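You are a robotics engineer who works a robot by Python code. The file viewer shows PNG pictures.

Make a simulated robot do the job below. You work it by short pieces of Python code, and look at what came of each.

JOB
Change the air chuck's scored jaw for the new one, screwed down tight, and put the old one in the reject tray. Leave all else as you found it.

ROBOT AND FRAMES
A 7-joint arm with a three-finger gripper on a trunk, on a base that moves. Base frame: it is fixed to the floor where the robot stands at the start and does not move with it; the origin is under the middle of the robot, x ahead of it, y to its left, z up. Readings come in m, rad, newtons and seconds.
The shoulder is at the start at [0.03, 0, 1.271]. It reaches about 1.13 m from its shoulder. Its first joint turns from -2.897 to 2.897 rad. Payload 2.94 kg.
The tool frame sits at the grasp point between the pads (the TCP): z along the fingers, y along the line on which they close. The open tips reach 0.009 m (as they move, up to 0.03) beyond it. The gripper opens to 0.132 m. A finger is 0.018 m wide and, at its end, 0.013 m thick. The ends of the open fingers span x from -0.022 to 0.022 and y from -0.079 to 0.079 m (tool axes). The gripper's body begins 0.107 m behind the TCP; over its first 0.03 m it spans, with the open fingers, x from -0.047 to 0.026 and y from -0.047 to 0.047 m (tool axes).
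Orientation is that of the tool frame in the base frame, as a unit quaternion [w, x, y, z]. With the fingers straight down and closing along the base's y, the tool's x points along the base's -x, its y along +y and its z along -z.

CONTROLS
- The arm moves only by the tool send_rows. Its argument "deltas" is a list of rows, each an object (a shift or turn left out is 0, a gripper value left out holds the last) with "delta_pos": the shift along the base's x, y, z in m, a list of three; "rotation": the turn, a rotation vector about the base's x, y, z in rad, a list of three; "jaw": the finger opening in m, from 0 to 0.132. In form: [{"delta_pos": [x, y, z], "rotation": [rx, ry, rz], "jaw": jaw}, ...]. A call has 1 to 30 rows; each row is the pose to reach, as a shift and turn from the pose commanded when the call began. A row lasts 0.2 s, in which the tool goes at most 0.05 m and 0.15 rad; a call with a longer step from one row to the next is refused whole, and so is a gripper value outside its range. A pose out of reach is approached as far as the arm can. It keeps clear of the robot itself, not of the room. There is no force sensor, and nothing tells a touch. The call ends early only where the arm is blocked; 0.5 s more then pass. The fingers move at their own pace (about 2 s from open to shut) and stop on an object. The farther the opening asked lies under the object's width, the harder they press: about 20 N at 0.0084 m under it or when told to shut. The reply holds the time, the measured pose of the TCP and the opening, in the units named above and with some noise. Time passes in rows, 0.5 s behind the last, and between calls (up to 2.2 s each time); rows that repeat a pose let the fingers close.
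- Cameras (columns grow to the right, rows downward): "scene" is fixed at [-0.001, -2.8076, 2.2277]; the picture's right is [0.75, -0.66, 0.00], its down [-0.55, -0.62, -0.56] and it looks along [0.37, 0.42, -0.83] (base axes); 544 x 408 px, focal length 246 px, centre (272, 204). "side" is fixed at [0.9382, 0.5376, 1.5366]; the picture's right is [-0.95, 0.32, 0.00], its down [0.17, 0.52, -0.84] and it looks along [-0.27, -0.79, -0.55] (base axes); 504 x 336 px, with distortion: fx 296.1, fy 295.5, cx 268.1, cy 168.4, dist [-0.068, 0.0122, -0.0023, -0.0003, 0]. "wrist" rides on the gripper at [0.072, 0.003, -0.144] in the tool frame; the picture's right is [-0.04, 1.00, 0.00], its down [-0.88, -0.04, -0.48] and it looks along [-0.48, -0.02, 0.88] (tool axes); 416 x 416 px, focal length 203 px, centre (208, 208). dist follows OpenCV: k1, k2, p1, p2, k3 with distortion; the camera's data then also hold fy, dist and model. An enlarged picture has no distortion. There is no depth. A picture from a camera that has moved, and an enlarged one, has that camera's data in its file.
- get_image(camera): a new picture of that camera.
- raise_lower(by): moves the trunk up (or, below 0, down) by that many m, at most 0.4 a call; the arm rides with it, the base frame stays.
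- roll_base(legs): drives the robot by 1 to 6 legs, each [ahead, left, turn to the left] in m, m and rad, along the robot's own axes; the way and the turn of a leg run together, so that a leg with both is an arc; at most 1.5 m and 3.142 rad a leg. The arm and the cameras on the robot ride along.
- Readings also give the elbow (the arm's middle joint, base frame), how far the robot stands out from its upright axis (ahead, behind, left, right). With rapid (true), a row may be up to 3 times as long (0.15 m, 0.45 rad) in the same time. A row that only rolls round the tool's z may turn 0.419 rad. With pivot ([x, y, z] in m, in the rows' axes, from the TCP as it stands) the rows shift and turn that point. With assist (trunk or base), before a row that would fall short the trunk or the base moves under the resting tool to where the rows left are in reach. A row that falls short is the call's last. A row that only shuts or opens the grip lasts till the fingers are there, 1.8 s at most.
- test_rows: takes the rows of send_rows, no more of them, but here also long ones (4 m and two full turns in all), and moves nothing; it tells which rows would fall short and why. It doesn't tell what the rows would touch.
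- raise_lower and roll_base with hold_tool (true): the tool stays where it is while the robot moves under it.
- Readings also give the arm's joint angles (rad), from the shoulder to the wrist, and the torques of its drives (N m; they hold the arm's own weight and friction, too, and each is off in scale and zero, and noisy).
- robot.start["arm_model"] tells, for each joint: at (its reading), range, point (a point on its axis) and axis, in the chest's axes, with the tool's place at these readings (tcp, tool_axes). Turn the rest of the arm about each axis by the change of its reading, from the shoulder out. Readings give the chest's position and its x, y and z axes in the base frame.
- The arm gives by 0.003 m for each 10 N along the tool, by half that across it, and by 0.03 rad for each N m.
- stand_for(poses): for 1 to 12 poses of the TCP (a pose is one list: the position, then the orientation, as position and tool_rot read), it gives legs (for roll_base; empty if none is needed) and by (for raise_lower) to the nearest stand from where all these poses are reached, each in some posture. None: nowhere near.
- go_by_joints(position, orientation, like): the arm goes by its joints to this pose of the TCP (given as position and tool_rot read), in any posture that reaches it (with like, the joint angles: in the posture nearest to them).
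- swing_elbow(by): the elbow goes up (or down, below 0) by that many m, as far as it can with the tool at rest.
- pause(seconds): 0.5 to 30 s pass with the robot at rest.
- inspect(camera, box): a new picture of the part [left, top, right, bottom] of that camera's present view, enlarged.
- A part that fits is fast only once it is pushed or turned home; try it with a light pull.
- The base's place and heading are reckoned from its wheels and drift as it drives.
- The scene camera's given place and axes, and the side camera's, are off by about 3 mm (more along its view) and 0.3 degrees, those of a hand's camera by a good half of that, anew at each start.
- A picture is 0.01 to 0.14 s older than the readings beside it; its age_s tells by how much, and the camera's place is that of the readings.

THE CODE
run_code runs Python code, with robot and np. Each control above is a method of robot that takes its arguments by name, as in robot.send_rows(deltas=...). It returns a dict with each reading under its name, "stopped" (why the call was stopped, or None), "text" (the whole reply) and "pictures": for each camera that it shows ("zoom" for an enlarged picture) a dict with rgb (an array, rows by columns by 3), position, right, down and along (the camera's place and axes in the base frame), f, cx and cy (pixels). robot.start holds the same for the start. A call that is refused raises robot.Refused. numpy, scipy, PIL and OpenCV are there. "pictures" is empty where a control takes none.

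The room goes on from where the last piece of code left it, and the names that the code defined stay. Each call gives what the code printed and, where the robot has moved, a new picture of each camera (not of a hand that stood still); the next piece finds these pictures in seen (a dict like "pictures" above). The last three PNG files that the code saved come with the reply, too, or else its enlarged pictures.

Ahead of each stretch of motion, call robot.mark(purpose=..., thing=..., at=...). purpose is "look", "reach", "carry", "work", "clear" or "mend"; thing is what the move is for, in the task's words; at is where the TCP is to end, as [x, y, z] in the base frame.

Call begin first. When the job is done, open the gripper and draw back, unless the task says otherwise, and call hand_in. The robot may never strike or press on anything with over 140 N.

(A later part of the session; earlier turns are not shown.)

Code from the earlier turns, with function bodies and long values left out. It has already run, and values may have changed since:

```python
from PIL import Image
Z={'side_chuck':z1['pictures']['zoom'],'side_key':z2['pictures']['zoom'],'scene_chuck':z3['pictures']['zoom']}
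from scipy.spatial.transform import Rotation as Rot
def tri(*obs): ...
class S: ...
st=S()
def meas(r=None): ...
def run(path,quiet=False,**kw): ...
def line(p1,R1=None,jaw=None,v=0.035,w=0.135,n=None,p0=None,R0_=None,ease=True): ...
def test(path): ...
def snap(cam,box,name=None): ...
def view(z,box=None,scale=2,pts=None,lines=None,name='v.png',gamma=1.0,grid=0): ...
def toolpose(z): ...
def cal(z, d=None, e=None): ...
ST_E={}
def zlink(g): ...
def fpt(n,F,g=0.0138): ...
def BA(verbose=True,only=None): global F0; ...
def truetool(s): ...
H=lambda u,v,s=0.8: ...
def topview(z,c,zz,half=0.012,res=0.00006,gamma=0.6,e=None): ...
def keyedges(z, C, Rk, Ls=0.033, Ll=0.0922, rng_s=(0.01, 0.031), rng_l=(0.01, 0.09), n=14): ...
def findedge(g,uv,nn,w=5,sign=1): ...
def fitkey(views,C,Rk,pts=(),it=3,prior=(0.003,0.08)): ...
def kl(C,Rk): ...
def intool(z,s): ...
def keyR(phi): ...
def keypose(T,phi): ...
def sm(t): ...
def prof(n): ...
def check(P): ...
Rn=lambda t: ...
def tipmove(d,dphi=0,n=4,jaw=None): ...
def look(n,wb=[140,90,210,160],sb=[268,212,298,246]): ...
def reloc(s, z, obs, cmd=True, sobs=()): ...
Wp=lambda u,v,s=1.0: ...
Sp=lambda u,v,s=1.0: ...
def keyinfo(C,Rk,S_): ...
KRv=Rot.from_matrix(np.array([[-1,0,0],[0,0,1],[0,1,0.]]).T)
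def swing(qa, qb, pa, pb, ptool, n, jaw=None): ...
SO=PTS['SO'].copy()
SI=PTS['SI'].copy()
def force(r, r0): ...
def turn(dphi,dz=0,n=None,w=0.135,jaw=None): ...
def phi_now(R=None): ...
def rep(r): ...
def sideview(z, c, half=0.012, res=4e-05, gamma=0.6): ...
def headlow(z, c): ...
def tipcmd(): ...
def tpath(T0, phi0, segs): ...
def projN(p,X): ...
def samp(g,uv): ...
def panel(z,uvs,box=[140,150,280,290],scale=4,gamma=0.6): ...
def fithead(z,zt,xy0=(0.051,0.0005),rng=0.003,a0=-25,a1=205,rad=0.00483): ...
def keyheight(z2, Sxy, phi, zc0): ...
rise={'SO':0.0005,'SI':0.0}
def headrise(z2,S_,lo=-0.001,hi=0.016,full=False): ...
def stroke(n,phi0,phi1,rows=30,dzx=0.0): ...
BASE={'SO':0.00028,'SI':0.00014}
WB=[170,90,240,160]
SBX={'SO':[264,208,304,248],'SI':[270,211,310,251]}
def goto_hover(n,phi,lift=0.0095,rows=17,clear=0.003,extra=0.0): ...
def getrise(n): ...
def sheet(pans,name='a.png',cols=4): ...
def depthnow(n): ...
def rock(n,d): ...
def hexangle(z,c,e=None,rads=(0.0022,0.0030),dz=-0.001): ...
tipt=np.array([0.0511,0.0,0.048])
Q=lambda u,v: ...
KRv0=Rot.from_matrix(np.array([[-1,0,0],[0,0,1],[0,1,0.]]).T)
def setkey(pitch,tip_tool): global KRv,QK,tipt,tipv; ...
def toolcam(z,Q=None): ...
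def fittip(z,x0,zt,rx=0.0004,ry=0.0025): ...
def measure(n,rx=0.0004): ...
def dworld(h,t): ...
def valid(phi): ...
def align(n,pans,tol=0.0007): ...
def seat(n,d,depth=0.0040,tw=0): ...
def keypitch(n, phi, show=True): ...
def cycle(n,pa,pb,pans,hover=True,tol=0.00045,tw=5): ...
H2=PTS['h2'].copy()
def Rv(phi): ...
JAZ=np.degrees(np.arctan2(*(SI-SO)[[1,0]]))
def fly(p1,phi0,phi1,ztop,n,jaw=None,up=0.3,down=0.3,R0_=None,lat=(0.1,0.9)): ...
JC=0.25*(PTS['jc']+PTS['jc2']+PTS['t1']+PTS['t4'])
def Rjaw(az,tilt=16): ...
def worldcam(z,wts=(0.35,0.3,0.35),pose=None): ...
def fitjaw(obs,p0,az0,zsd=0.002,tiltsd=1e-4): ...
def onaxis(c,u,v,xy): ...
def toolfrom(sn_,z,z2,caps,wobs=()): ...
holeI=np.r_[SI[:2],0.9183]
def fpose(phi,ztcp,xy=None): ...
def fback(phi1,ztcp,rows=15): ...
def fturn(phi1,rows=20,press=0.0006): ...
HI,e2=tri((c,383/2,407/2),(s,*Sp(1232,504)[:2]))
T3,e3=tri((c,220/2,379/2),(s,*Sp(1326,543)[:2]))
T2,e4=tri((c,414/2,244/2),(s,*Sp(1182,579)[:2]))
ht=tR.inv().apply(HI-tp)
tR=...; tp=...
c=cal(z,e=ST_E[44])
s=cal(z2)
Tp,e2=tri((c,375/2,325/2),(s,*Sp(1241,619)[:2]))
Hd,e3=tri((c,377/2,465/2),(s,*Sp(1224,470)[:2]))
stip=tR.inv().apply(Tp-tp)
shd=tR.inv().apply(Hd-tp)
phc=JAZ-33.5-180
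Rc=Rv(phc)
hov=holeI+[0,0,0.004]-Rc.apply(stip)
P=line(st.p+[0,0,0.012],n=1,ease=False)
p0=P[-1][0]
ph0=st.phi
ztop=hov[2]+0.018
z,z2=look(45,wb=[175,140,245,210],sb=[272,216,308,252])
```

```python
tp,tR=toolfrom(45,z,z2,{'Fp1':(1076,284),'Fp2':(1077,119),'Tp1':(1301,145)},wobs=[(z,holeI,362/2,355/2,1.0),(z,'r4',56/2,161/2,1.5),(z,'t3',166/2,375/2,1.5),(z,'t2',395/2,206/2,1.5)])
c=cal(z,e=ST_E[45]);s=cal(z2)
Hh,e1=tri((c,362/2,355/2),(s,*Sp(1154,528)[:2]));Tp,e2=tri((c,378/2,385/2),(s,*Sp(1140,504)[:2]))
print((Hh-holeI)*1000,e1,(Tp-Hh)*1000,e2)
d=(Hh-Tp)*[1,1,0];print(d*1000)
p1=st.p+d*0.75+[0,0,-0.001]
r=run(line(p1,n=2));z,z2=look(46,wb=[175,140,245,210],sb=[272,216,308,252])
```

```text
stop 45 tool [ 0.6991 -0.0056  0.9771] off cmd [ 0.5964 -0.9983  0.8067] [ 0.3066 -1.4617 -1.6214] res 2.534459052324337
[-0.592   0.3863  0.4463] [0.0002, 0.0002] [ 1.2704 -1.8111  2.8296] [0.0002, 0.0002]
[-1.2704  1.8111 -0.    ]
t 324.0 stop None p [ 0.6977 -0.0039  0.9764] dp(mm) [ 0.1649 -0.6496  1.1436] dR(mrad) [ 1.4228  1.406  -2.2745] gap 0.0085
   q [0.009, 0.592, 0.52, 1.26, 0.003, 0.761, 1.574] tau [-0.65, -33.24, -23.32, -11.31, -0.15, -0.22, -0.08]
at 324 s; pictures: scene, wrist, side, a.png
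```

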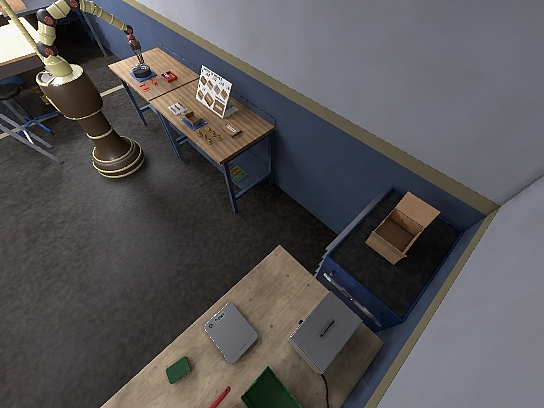

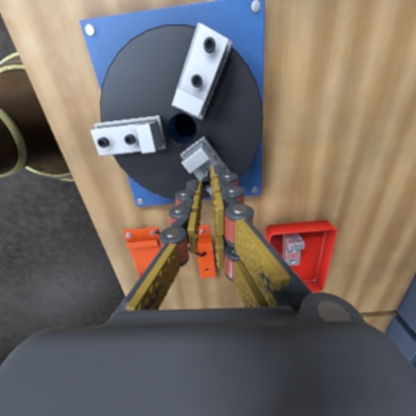

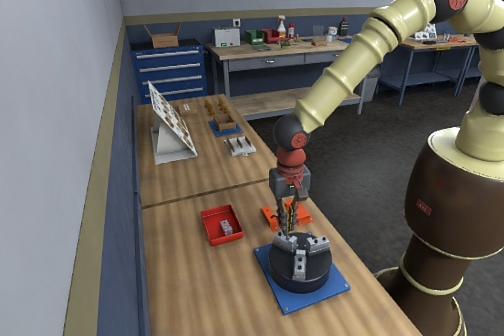

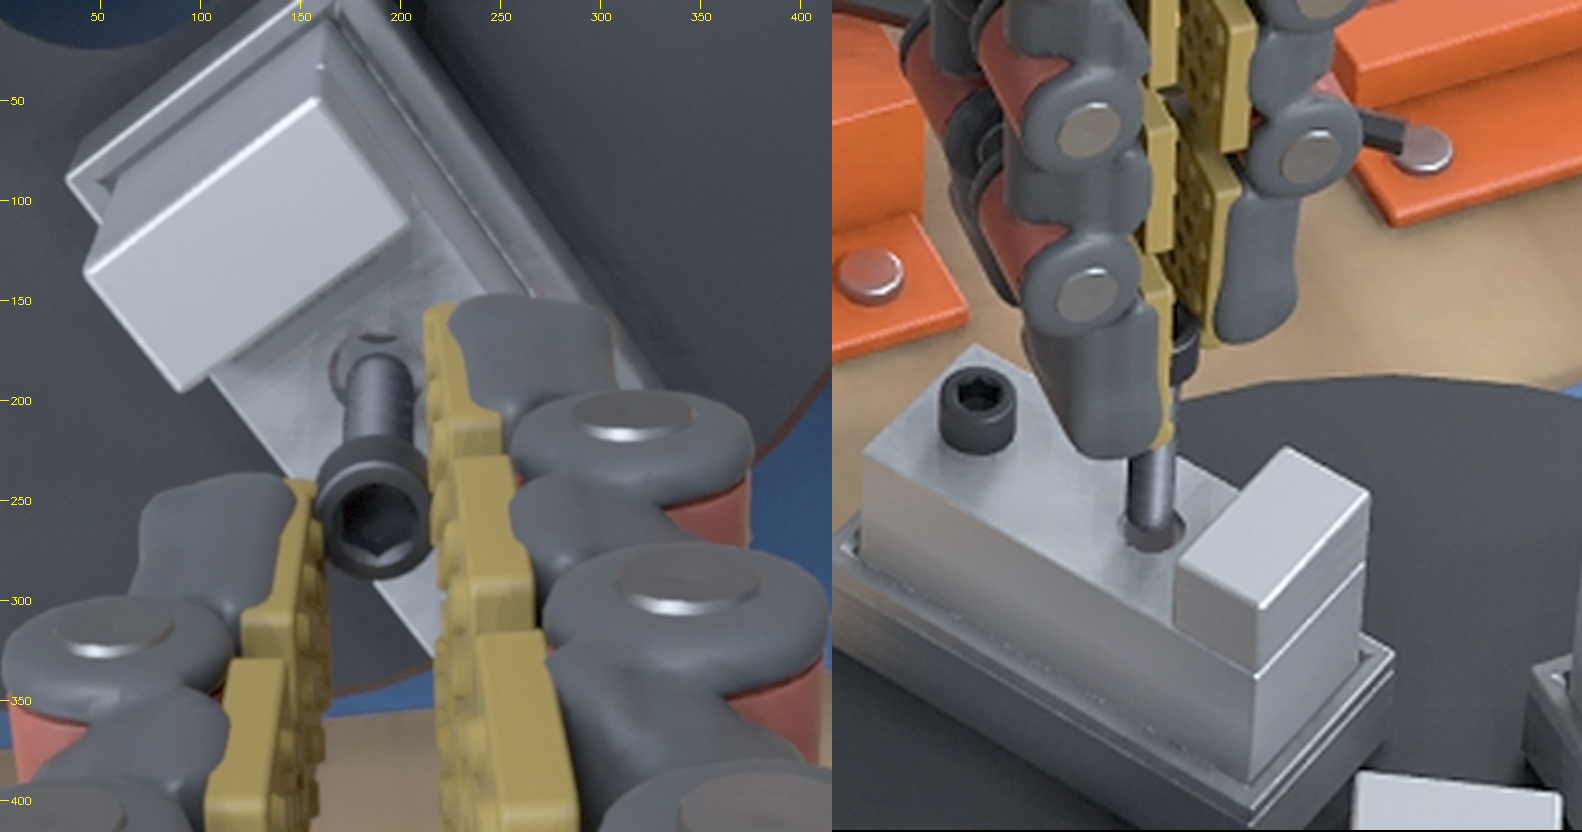

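```python
r=run(line(st.p+[-0.0001,0.0001,-0.0232],n=9))
z,z2=look(47,wb=[175,140,245,210],sb=[272,216,308,252]);print(toolpose(z)[0])
```

```text
t 326.1 stop None p [ 0.6986 -0.0031  0.9522] dp(mm) [1.1649 0.0504 0.1436] dR(mrad) [ 2.8455  2.8119 -2.2745] gap 0.0085
   q [0.009, 0.627, 0.531, 1.246, 0.003, 0.733, 1.574] tau [-0.85, -33.04, -22.96, -10.98, -0.17, -0.14, -0.02]
[ 0.6968 -0.0028  0.9531]
at 326 s; pictures: scene, wrist, side, a.png
```

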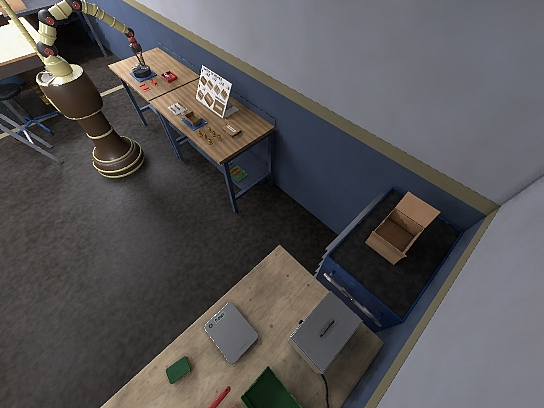

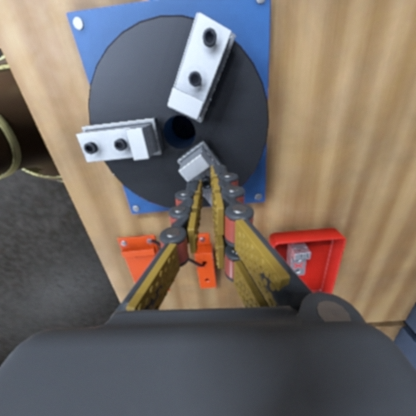

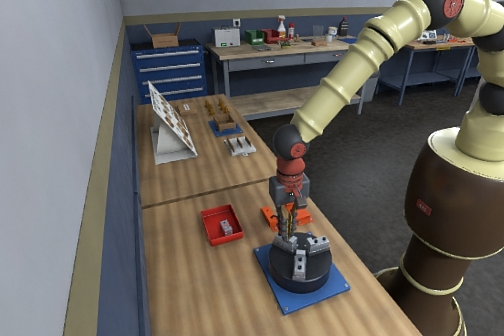

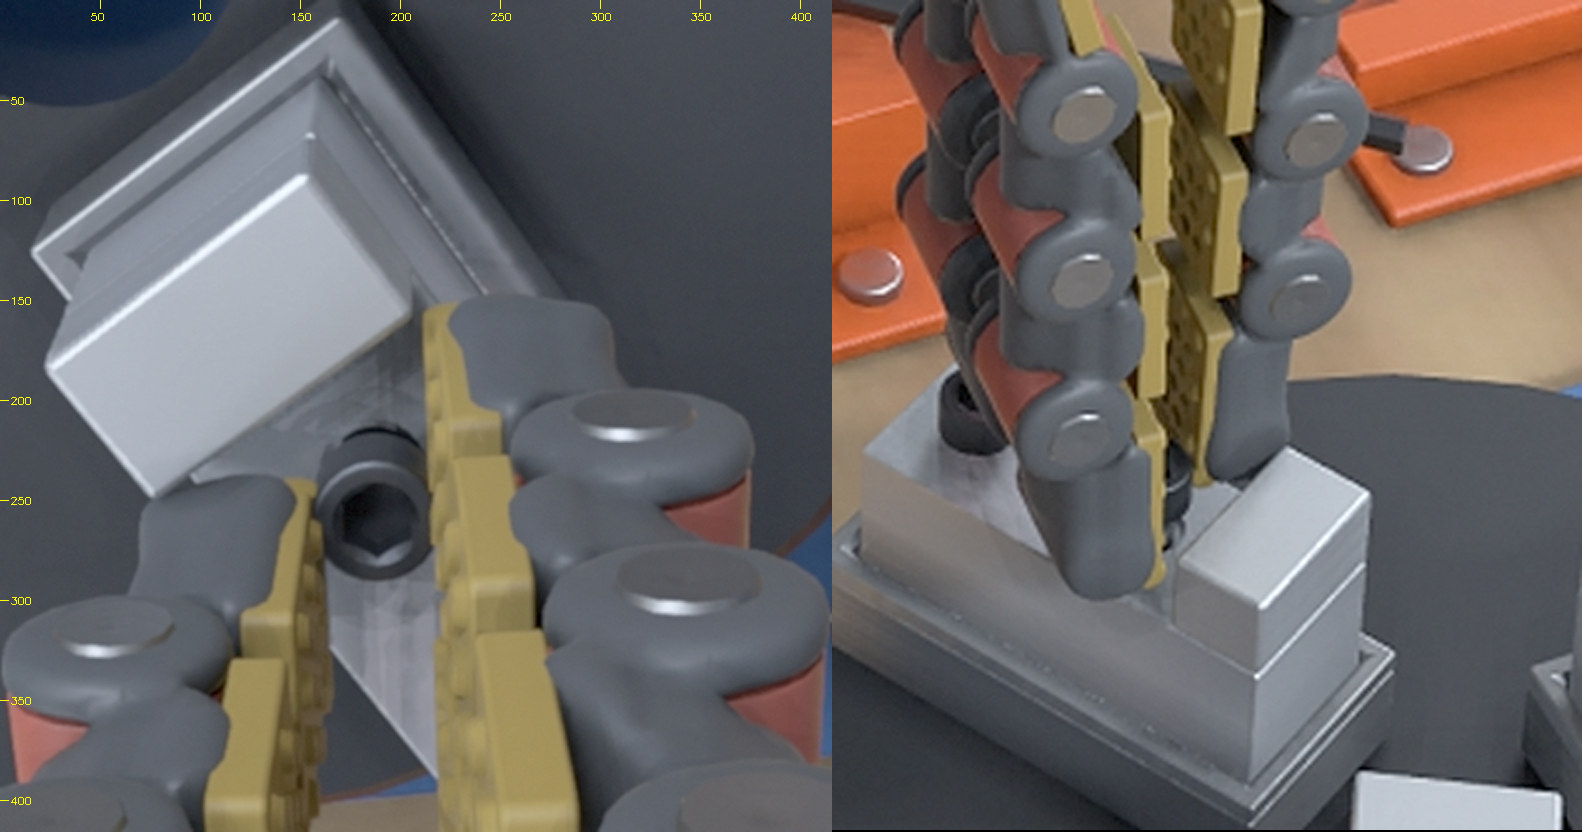

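```python
robot.mark(purpose='clear',thing='inner screw',at=list(map(float,st.p+[0,0,0.03])))
xb=st.R.apply([-0.0008,0,0])
P=[(st.p,st.R,0.013),(st.p+xb*0.5,st.R,0.013),(st.p+xb,st.R,0.013)]+line(st.p+xb+[0,0,0.022],jaw=None,n=3,ease=False,p0=st.p+xb)
P[-1]=(P[-1][0],P[-1][1],0.02)
r=run(P)
z,z2=look(48,wb=[175,140,245,210],sb=SBX['SI'])
print(headrise(z2,SI,full=True),BASE)
```

```text
t 328.1 stop None p [ 0.6976 -0.005   0.9739] dp(mm) [ 0.1744 -1.0496 -0.1564] dR(mrad) [-0.     -0.     -2.2745] gap 0.02
   q [0.007, 0.595, 0.522, 1.26, 0.0, 0.761, 1.578] tau [-0.51, -32.36, -23.82, -11.57, -0.1, -0.04, -0.09]
(np.float64(0.0006799999999999998), np.float64(0.0003000000000000008), np.float64(41.91929173316028)) {'SO': 0.00028, 'SI': np.float64(-0.00023999999999999543)}
at 328 s; pictures: scene, wrist, side, a.png
```

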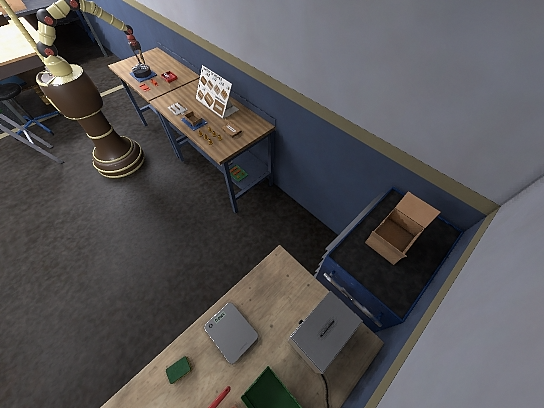

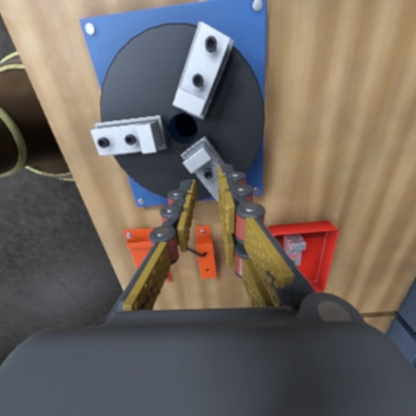

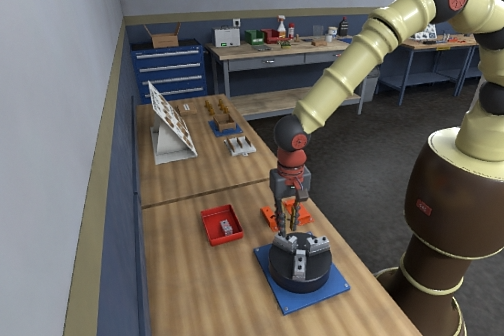

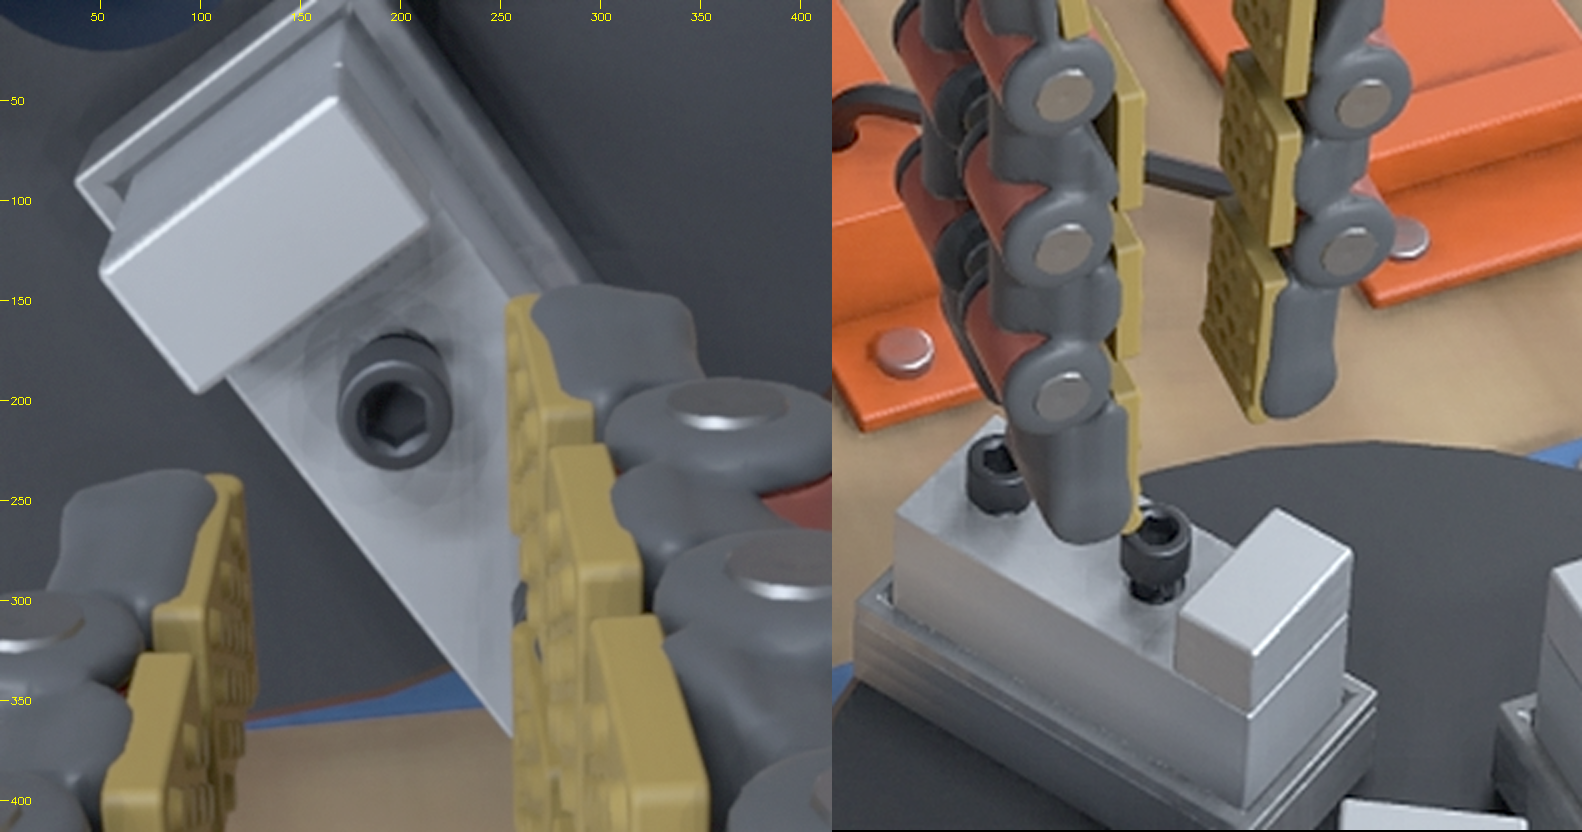

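```python
tp,tR=toolfrom(48,z,z2,{'Fp1':(1062,397),'Fp2':(1064,248),'Fp3':(1065,95),'Tp1':(1350,250),'Tp2':(1364,103)},wobs=[(z,'r4',76/2,183/2,1.5),(z,'t3',198/2,393/2,1.5),(z,'t2',430/2,222/2,1.5)])
c=cal(z,e=ST_E[48]);s=cal(z2);HI2,e=tri((c,395/2,414/2),(s,*Sp(1156,529)[:2]));print((HI2-SI)*1000,e)
ims=[topview(z,HI2,HI2[2]-0.001,half=0.007,res=0.000035,gamma=0.45,e=ST_E[48]),topview(Z['s41_new'],SO,SO[2],half=0.007,res=0.000035,gamma=0.45)]
w=worldcam(Z['w22'],wts=(0.5,0.5,0),pose=Z['w22']['tcp']);s=cal(Z['s22'])
Rk=keyR(145);Rk=Rot.from_rotvec(Rk.as_matrix()[:,2]*np.radians(4))*Rk;C=H2+[-0.001,0.001,0.0105]
C,Rk=fitkey([(w,dict(rng_l=(0.012,0.06),rng_s=None)),(s,dict(rng_l=(0.01,0.028),rng_s=None)),(s,dict(rng_l=(0.068,0.088),rng_s=None))],C,Rk,prior=(0.002,0.06),it=4,pts=[(s,[0.0922,0,0],np.array(Sp(1551,496)[:2]),1.0)])
keyinfo(C,Rk,H2)
phk=np.degrees(np.arctan2(*Rk.apply([1,0,0])[[1,0]]));G=C+Rk.apply([0.050,0,0]);pk=G+[0,0,0.0175];print(pk,phk)
P=fly(pk+[0,0,0.016],st.phi,phk,0.985,22,jaw=0.018,up=0.2,down=0.5,lat=(0.02,0.8));check(P)
for p,R,_ in P[::3]:print(p,round(phi_now(R)))
robot.mark(purpose='reach',thing='hex key',at=list(map(float,pk)))
r=run(P,rapid=True);st.phi=phk
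z,z2=look(49,wb=[150,100,270,220],sb=[255,195,310,240])
Z['s49_new']=snap('side',SBX['SI']);print(headrise(Z['s49_new'],SI,full=True));ims.append(topview(Z['s49_new'],HI2,HI2[2],half=0.007,res=0.000035,gamma=0.45))
Image.fromarray(np.hstack(ims)).save('b.png')
```

```text
stop 48 tool [ 0.6968 -0.0045  0.9739] off cmd [-0.6018 -0.5176 -0.1092] [-1.397   0.9025 -2.3725] res 2.647992276893092
[-0.0079  0.1465  4.1396] [0.0, 0.0]
edges 84 rms 0.39072264606224194 sd [ 0.37    0.2653  0.1672 28.1837 19.905   3.8402]
corner [ 0.6835 -0.1663  0.8587] phi 145.5 droop 4.7 roll -12.8 tip-S [  6.15   7.1  -19.81]
[ 0.6425 -0.138   0.8721] 145.4886181768141
rows 22 max step [0.015  0.3135]
[ 0.6974 -0.004   0.9743] -91
[ 0.6932 -0.0144  0.9835] -59
[ 0.6811 -0.0438  0.985 ] -11
[ 0.6657 -0.0814  0.985 ] 42
[ 0.6515 -0.1159  0.9751] 93
[ 0.6432 -0.1363  0.9373] 135
[ 0.6425 -0.138   0.899 ] 145
[ 0.6425 -0.138   0.8881] 145
t 333.4 stop None p [ 0.6427 -0.138   0.8894] dp(mm) [0.216  0.0276 1.2714] dR(mrad) [ 1.9103 -0.5934  1.2214] gap 0.0185
   q [0.225, 0.635, 0.613, 1.306, 0.007, 0.583, -2.768] tau [-0.66, -32.32, -21.85, -9.44, -0.22, -0.15, -0.08]
(np.float64(0.0034399999999999995), np.float64(6.505213034913027e-19), np.float64(47.59362714281157))
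at 333 s; pictures: scene, wrist, side, a.png, b.png
```

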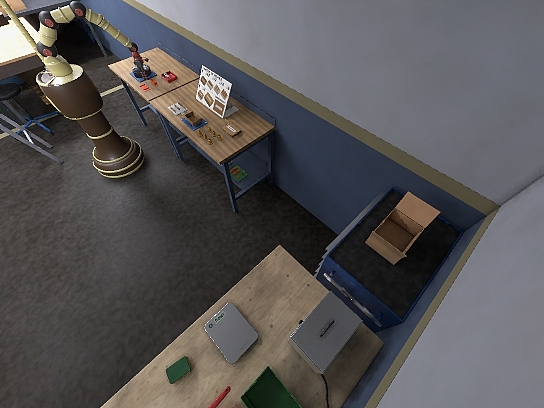

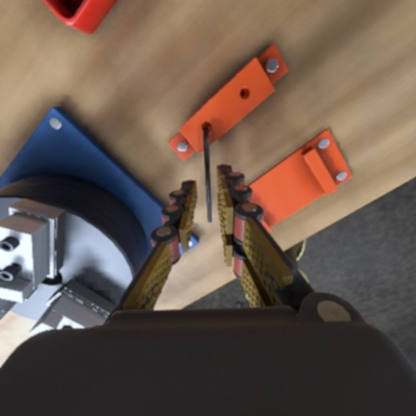

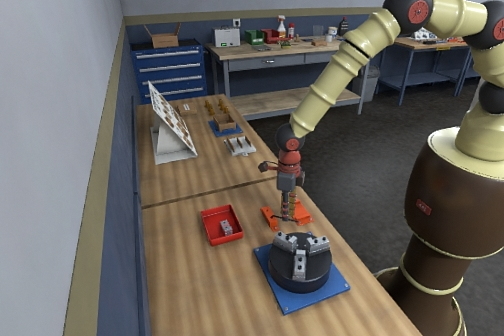

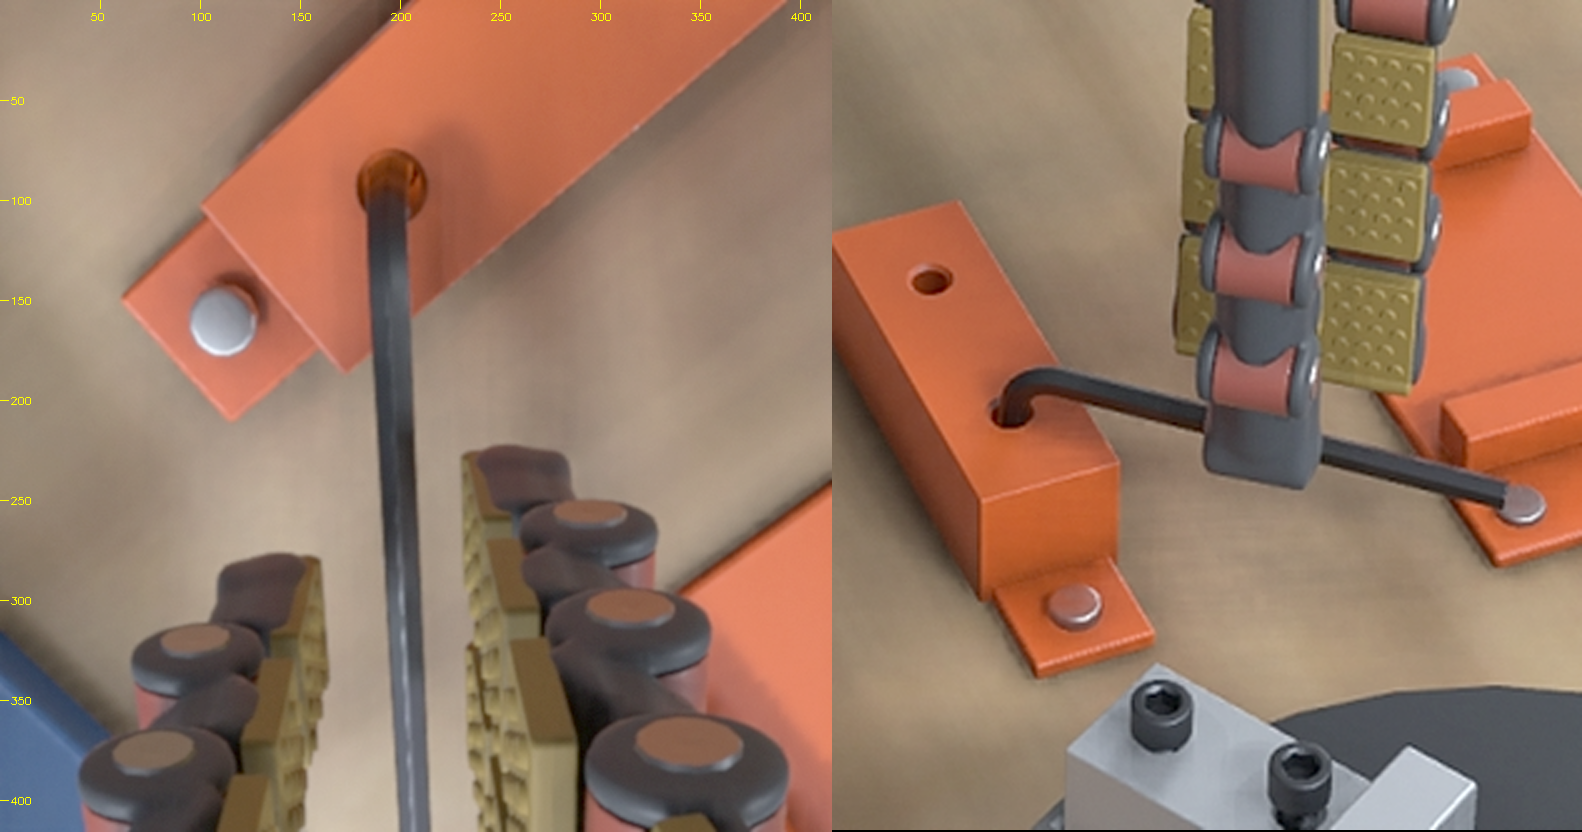

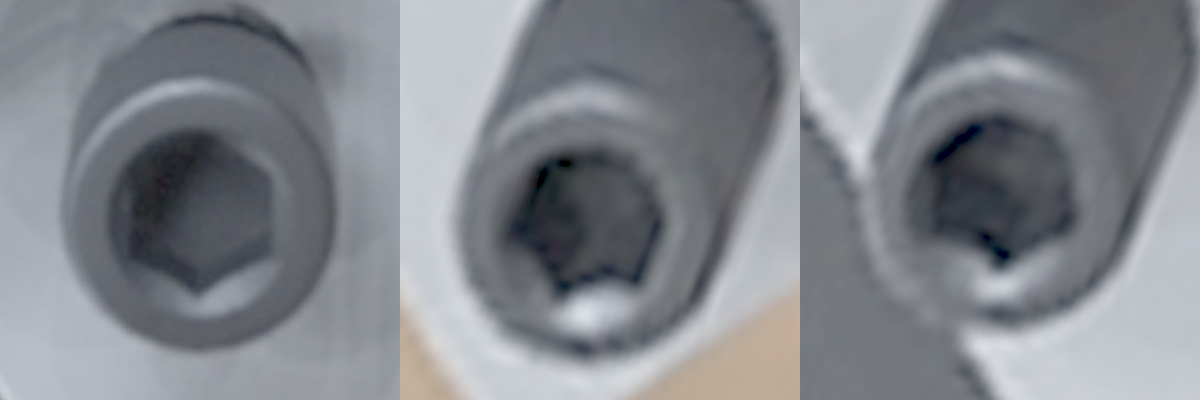

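```python
import inspect as _i
names=['run','line','fly','prof','sm','Rv','keyR','tpath','tipcmd','setkey','rep','goto_hover','measure','align','seat','rock','depthnow','stroke','getrise','keypitch','cycle','sheet','swing','keypose','look','snap','headrise','fitkey','keyinfo']
ok=0
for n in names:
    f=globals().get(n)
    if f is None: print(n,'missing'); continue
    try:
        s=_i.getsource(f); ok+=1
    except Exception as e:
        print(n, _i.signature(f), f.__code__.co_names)
print(ok)
```

```text
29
at 333 s; pictures: none, as the robot has not moved
```

```python
print(WB,SBX,KRv0.as_matrix())
a=robot.get_image(camera='side')['pictures']['side']['rgb'];b=robot.get_image(camera='wrist')['pictures']['wrist']['rgb']
Image.fromarray(a).resize((1008,672),Image.LANCZOS).save('a.png');Image.fromarray(b).resize((832,832),Image.LANCZOS).save('b.png')
```

```text
[170, 90, 240, 160] {'SO': [264, 208, 304, 248], 'SI': [270, 211, 310, 251]} [[-1.  0.  0.]
 [ 0.  0.  1.]
 [ 0.  1.  0.]]
at 333 s; pictures: a.png, b.png
```

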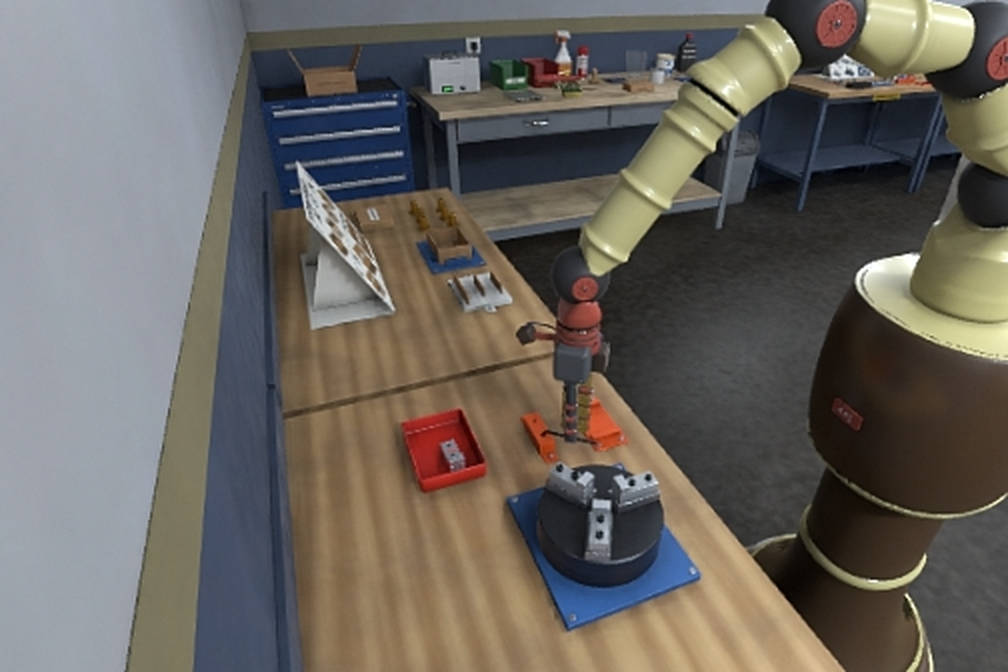

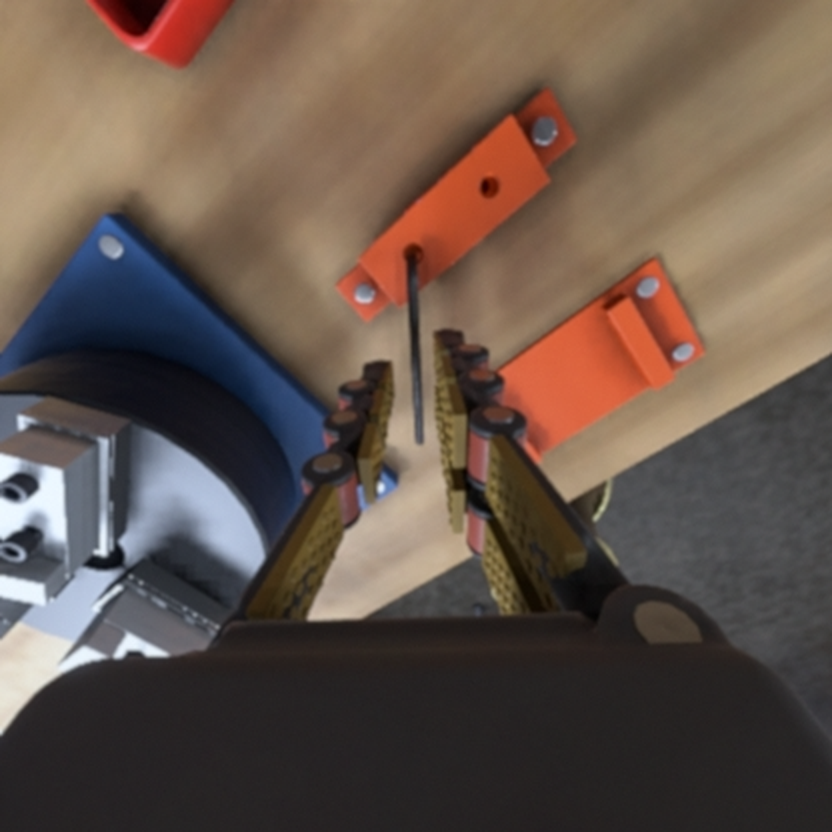

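```python
robot.mark(purpose='reach',thing='hex key',at=list(map(float,pk)))
R=st.R
P=line(pk,n=3)+[(pk,R,0.012),(pk,R,0.0)]
r=run(P);rep(r)
z=snap('wrist',[150,90,270,240],'kw');z2=snap('side',[255,195,315,240],'ks')
a=view(z,scale=2,name=None,gamma=0.65,grid=50);b=view(z2,scale=2,name=None,gamma=0.7)
Image.fromarray(a).save('a.png');Image.fromarray(b).save('b.png')
```

```text
t 335.7 stop None p [ 0.6424 -0.1385  0.8715] dp(mm) [-0.084  -0.4724 -0.6286] dR(mrad) [3.6904 5.1376 1.2214] gap 0.0048
   q [0.225, 0.665, 0.618, 1.29, 0.007, 0.569, -2.77] tau [-1.16, -32.47, -22.45, -9.74, -0.09, -0.01, -0.08]
phi cmd 145.5 meas 145.6 defl tool mm [0.2 0.4 0.6] rot [ 0. -6. -1.] gap 0.0048 tau [-1.16, -32.47, -22.45, -9.74, -0.09, -0.01, -0.08]
at 336 s; pictures: scene, wrist, side, a.png, b.png
```

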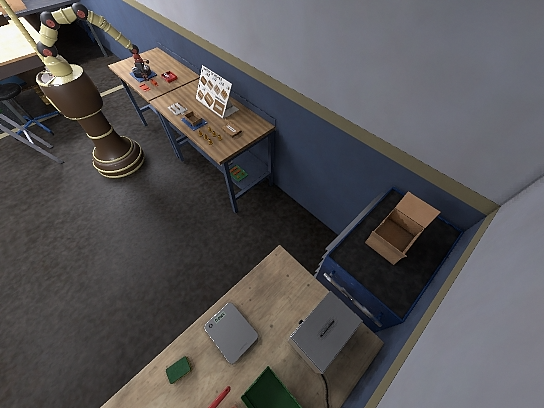

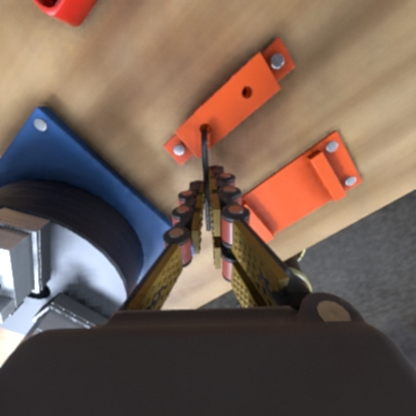

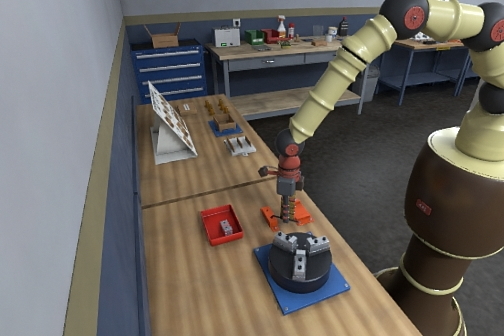

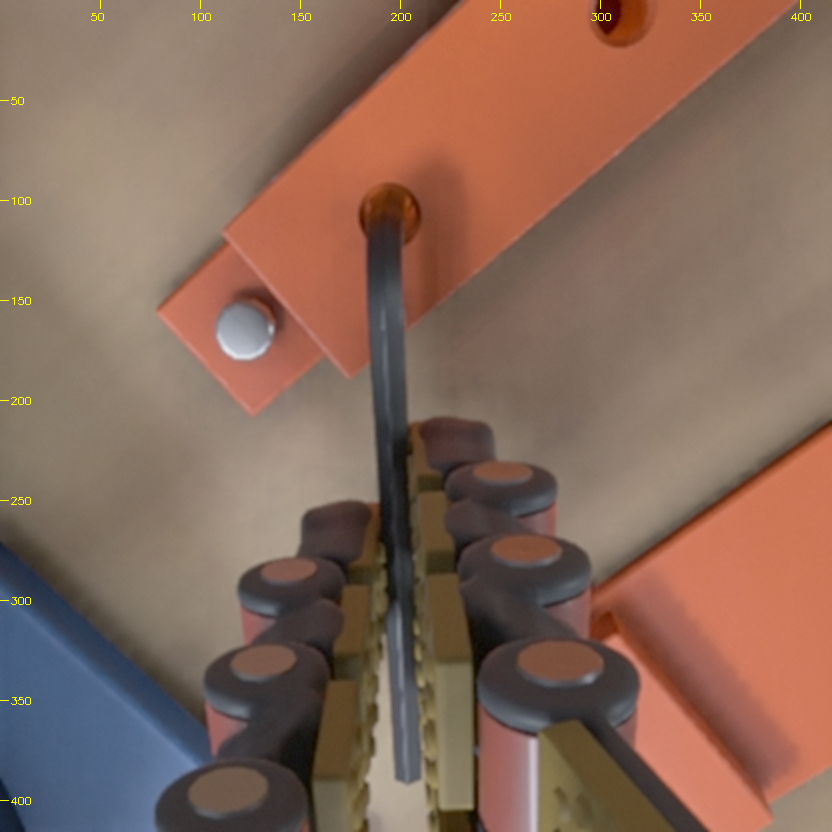

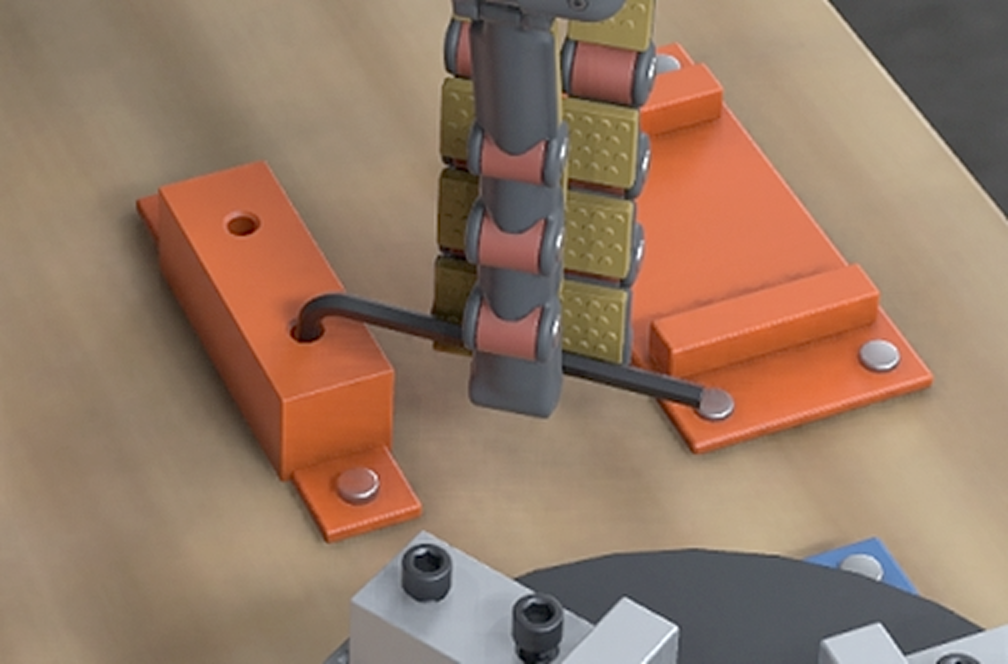

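```python
C=np.array([0.6835,-0.1665,0.8587]);Rk=Rot.from_rotvec(keyR(145.5).as_matrix()[:,2]*np.radians(4.7))*keyR(145.5)
zw=worldcam(Z['kw']);zs=cal(Z['ks'])
C1,Rk1=fitkey([(zw,dict(rng_l=(0.009,0.025),rng_s=None)),(zw,dict(rng_l=(0.075,0.09),rng_s=None)),(zs,dict(rng_l=(0.009,0.027),rng_s=None)),(zs,dict(rng_l=(0.062,0.088),rng_s=None))],C,Rk)
keyinfo(C1,Rk1,np.array([0.6837,-0.1688,0.8465]))
p,R=meas();print('corner in tool',R.inv().apply(C1-p)*1000,(R.inv()*Rk1).as_matrix(),'tip',R.inv().apply(C1+Rk1.apply([0,0.033,0])-p)*1000)
view(zw,scale=2,lines=kl(C1,Rk1),name='a.png',gamma=0.7);view(zs,scale=2,lines=kl(C1,Rk1),name='b.png',gamma=0.7);
```

```text
edges 111 rms 0.5118038859666333 sd [ 3.154   2.1692  0.3605 25.0447 17.5525  2.8448]
corner [ 0.6809 -0.1652  0.858 ] phi 145.4 droop 4.9 roll -3.0 tip-S [  0.44   3.45 -21.35]
corner in tool [46.8725  0.2416 13.2211] [[-0.9958  0.0918  0.0027]
 [-0.0021 -0.0516  0.9987]
 [ 0.0918  0.9944  0.0516]] tip [49.9005 -1.462  46.0377]
at 336 s; pictures: a.png, b.png
```

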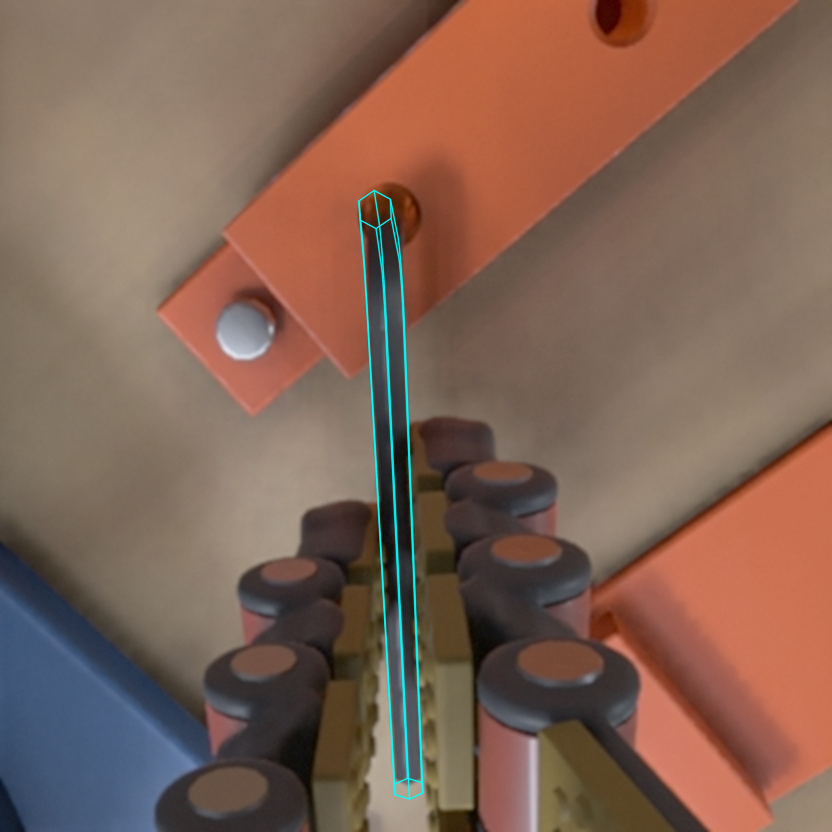

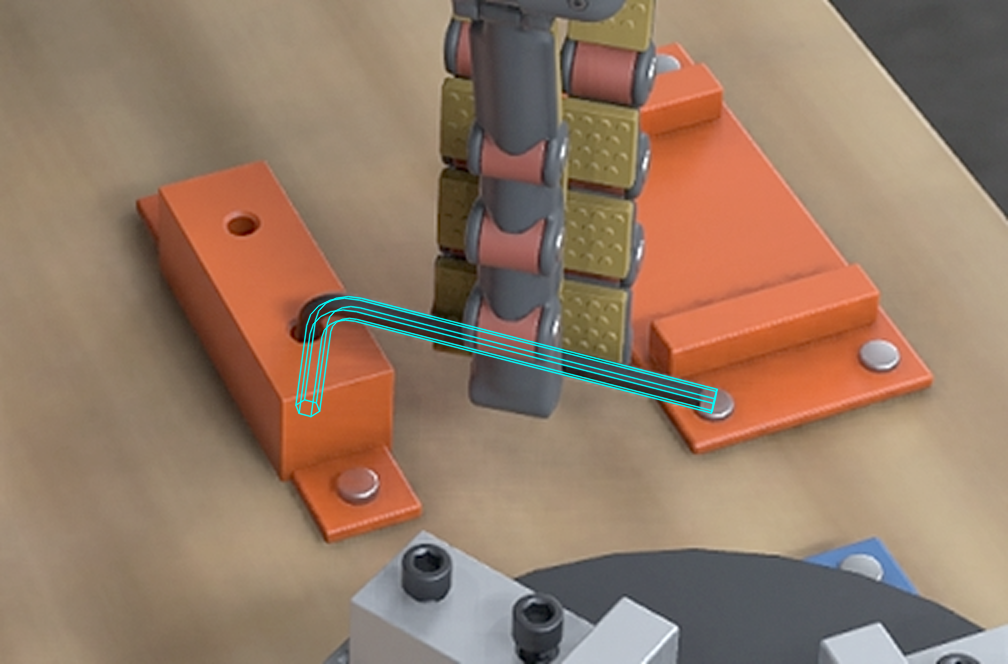

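```python
setkey(5.2,(0.0529,0,0.0458))
rise['SI']=0.0039;rise['SO']=0.0007;st.what="new jaw's inner screw (screw down with the hex key)"
T0=tipcmd();print('tip',T0)
R0c=st.R;us=(R0c*KRv).apply([0,1,0]);print(us)
Ta=T0-us*0.028
T1=np.r_[SI[:2],SI[2]+rise['SI']+0.005];R1=keyR(149)*KRv.inv();rv=(R1*R0c.inv()).as_rotvec()
P=[(T0-us*d-R0c.apply(tipt),R0c,None) for d in(0.004,0.014,0.028)]
n=13;ztop=0.945
for t in np.arange(1,n+1)/n:
    s=sm((t-0.22)/0.70);T=Ta+(T1-Ta)*s
    u=min(t/0.42,1);T[2]=Ta[2]+(ztop-Ta[2])*(1-(1-u)**1.7)+(T1[2]-ztop)*sm((t-0.8)/0.2)
    R=Rot.from_rotvec(rv*sm(t/0.8))*R0c;P.append((T-R.apply(tipt),R,None));print(T.round(4))
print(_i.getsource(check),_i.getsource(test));print(JC)
```

```text
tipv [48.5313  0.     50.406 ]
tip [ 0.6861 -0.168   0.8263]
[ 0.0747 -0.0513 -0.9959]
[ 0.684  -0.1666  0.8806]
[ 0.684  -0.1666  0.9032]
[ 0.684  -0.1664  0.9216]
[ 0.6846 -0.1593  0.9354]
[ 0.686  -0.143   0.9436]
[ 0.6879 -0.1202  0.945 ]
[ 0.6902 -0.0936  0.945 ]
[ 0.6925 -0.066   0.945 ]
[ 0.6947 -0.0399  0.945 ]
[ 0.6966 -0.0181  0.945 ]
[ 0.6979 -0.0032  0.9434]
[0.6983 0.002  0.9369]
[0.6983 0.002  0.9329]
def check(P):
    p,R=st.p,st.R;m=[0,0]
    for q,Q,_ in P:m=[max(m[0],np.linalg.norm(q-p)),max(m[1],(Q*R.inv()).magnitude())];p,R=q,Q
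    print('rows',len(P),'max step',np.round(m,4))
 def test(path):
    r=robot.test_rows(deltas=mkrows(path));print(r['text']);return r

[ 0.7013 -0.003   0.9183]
at 336 s; pictures: none, as the robot has not moved
```

```python
check(P)
robot.mark(purpose='carry',thing='hex key to the inner screw',at=list(map(float,P[-1][0])))
r=run(P);st.phi=149;rep(r)
h,hs,t,ts=measure('SI',rx=0.001)
z2=snap('side',[255,200,335,253],'ks');zs=cal(z2)
p,R=meas();C=p+R.apply(tipt-KRv.apply([0,0.033,0]));Rk=R*KRv
zw=worldcam(snap('wrist',[150,90,270,240],'kw'))
C1,Rk1=fitkey([(zw,dict(rng_l=(0.009,0.025),rng_s=(0.01,0.03))),(zw,dict(rng_l=(0.075,0.09),rng_s=None)),(zs,dict(rng_l=(0.009,0.027),rng_s=(0.01,0.03))),(zs,dict(rng_l=(0.062,0.088),rng_s=None))],C,Rk)
keyinfo(C1,Rk1,SI);p,R=zw['tcp']
print('corner in tool',R.inv().apply(C1-p)*1000,(R.inv()*Rk1).as_matrix(),'tip',R.inv().apply(C1+Rk1.apply([0,0.033,0])-p)*1000)
view(zs,scale=2,lines=kl(C1,Rk1),name='b.png',gamma=0.7);Image.fromarray(st.pan).resize((700,700),Image.LANCZOS).save('a.png')
```

```text
rows 16 max step [0.0272 0.0157]
t 340.2 stop None p [0.6572 0.0263 0.9837] dp(mm) [ 0.4929 -0.7211  0.4087] dR(mrad) [1.8295 0.0531 0.0526] gap 0.0048
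   q [-0.019, 0.541, 0.536, 1.325, 0.068, 0.813, -2.628] tau [0.03, -30.94, -22.48, -11.01, -0.17, 0.05, -0.15]
phi cmd 149.0 meas 149.0 defl tool mm [ 0.8  0.4 -0.5] rot [ 2. -1. -0.] gap 0.0048 tau [0.03, -30.94, -22.48, -11.01, -0.17, 0.05, -0.15]
 head [47.35 -0.58] 15 tip [48.53  1.23] 17
edges 147 rms 0.5565883329298552 sd [0.082  0.0948 0.149  5.1653 2.9364 1.3184]
corner [0.6987 0.0016 0.9649] phi 148.8 droop -0.2 roll 0.0 tip-S [ 0.32 -0.35  7.91]
corner in tool [49.9474  0.0472 13.7581] [[-0.9961  0.0882 -0.0035]
 [-0.0035  0.0002  1.    ]
 [ 0.0882  0.9961  0.0001]] tip [52.8566  0.0552 46.6296]
at 340 s; pictures: scene, wrist, side, b.png, a.png
```

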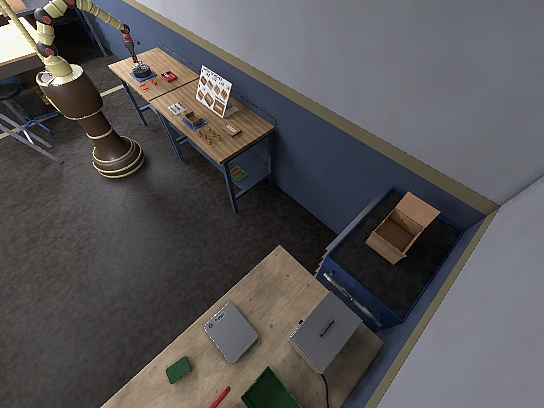

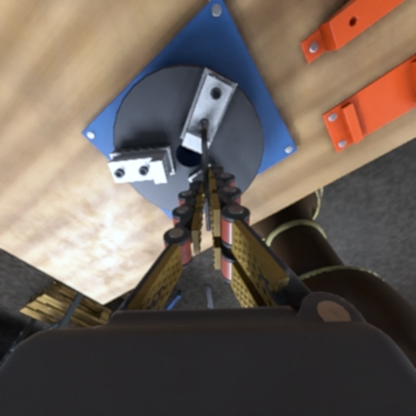

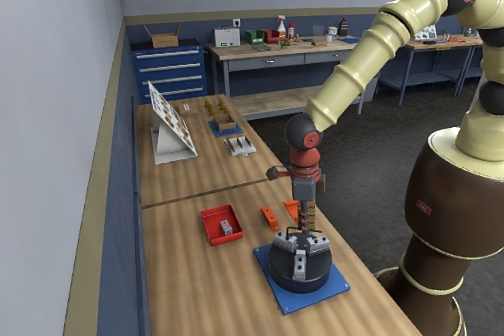

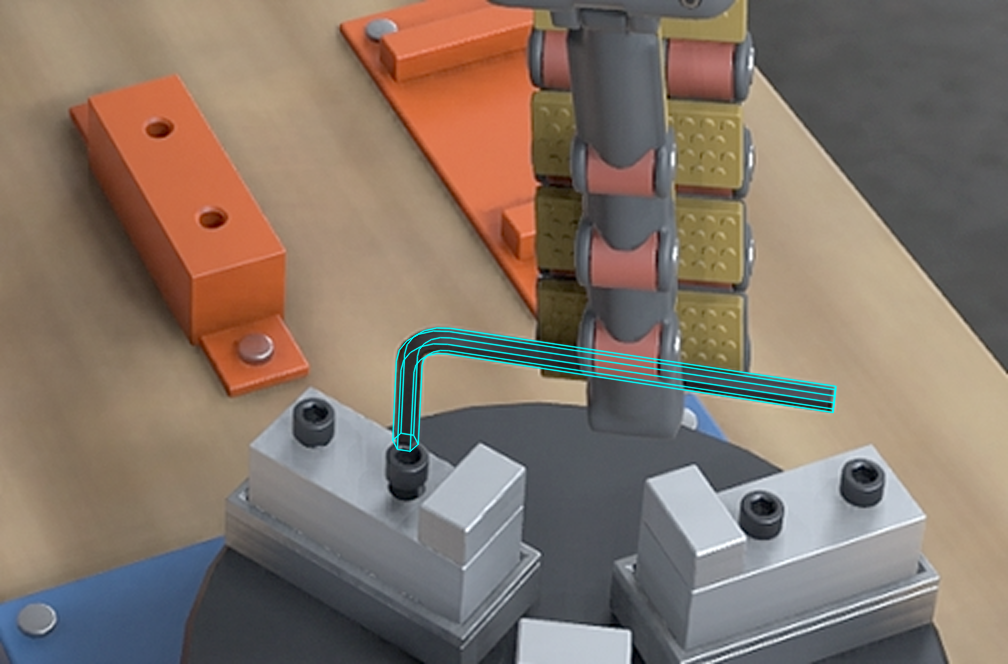

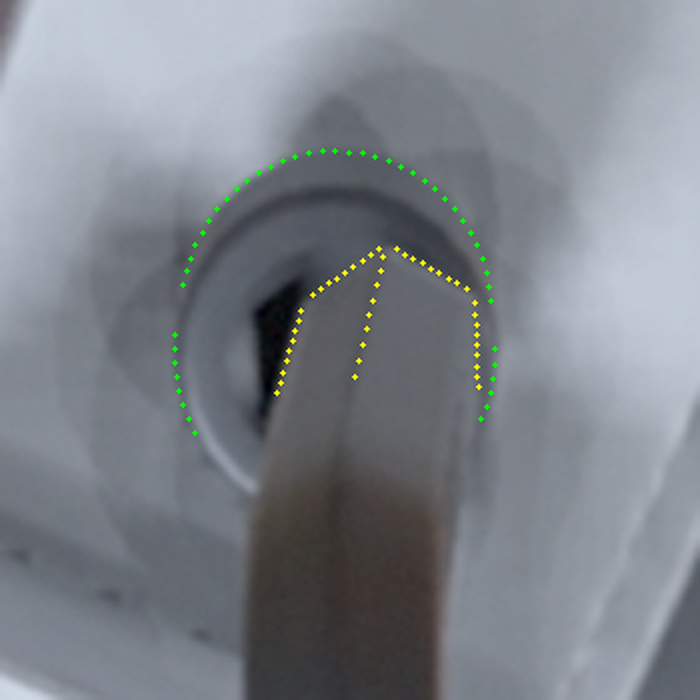

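```python
setkey(5.2,(0.0529,0.0008,0.0466))
h,hs,t,ts=measure('SI',rx=0.001)
z=st.z;c=toolcam(z);clear=tipcmd()[2]-SI[2]-rise['SI'];print(clear)
an=np.linspace(0,2*np.pi,60);ring=lambda x,y,zz,r:projN(c,np.stack([x+r*np.cos(an),y+r*np.sin(an),zz+0*an],1))
cc=projN(c,tipv);box=[int(cc[0])-70,int(cc[1])-70,int(cc[0])+70,int(cc[1])+70]
pa=panel(z,[(ring(h[0],h[1],tipv[2]+clear+0.0005,0.00483),(0,255,0)),(ring(h[0],h[1],tipv[2]+clear,0.00289),(255,0,0))],box=box,scale=5)
Image.fromarray(pa).save('a.png');print(dworld(h,t)*1000)
```

```text
tipv [48.4588  0.8    51.2027]
 head [47.36 -0.58] 14 tip [48.42  1.23] 16
0.004203292481107194
[0.0236 2.0974 0.    ]
at 340 s; pictures: a.png
```

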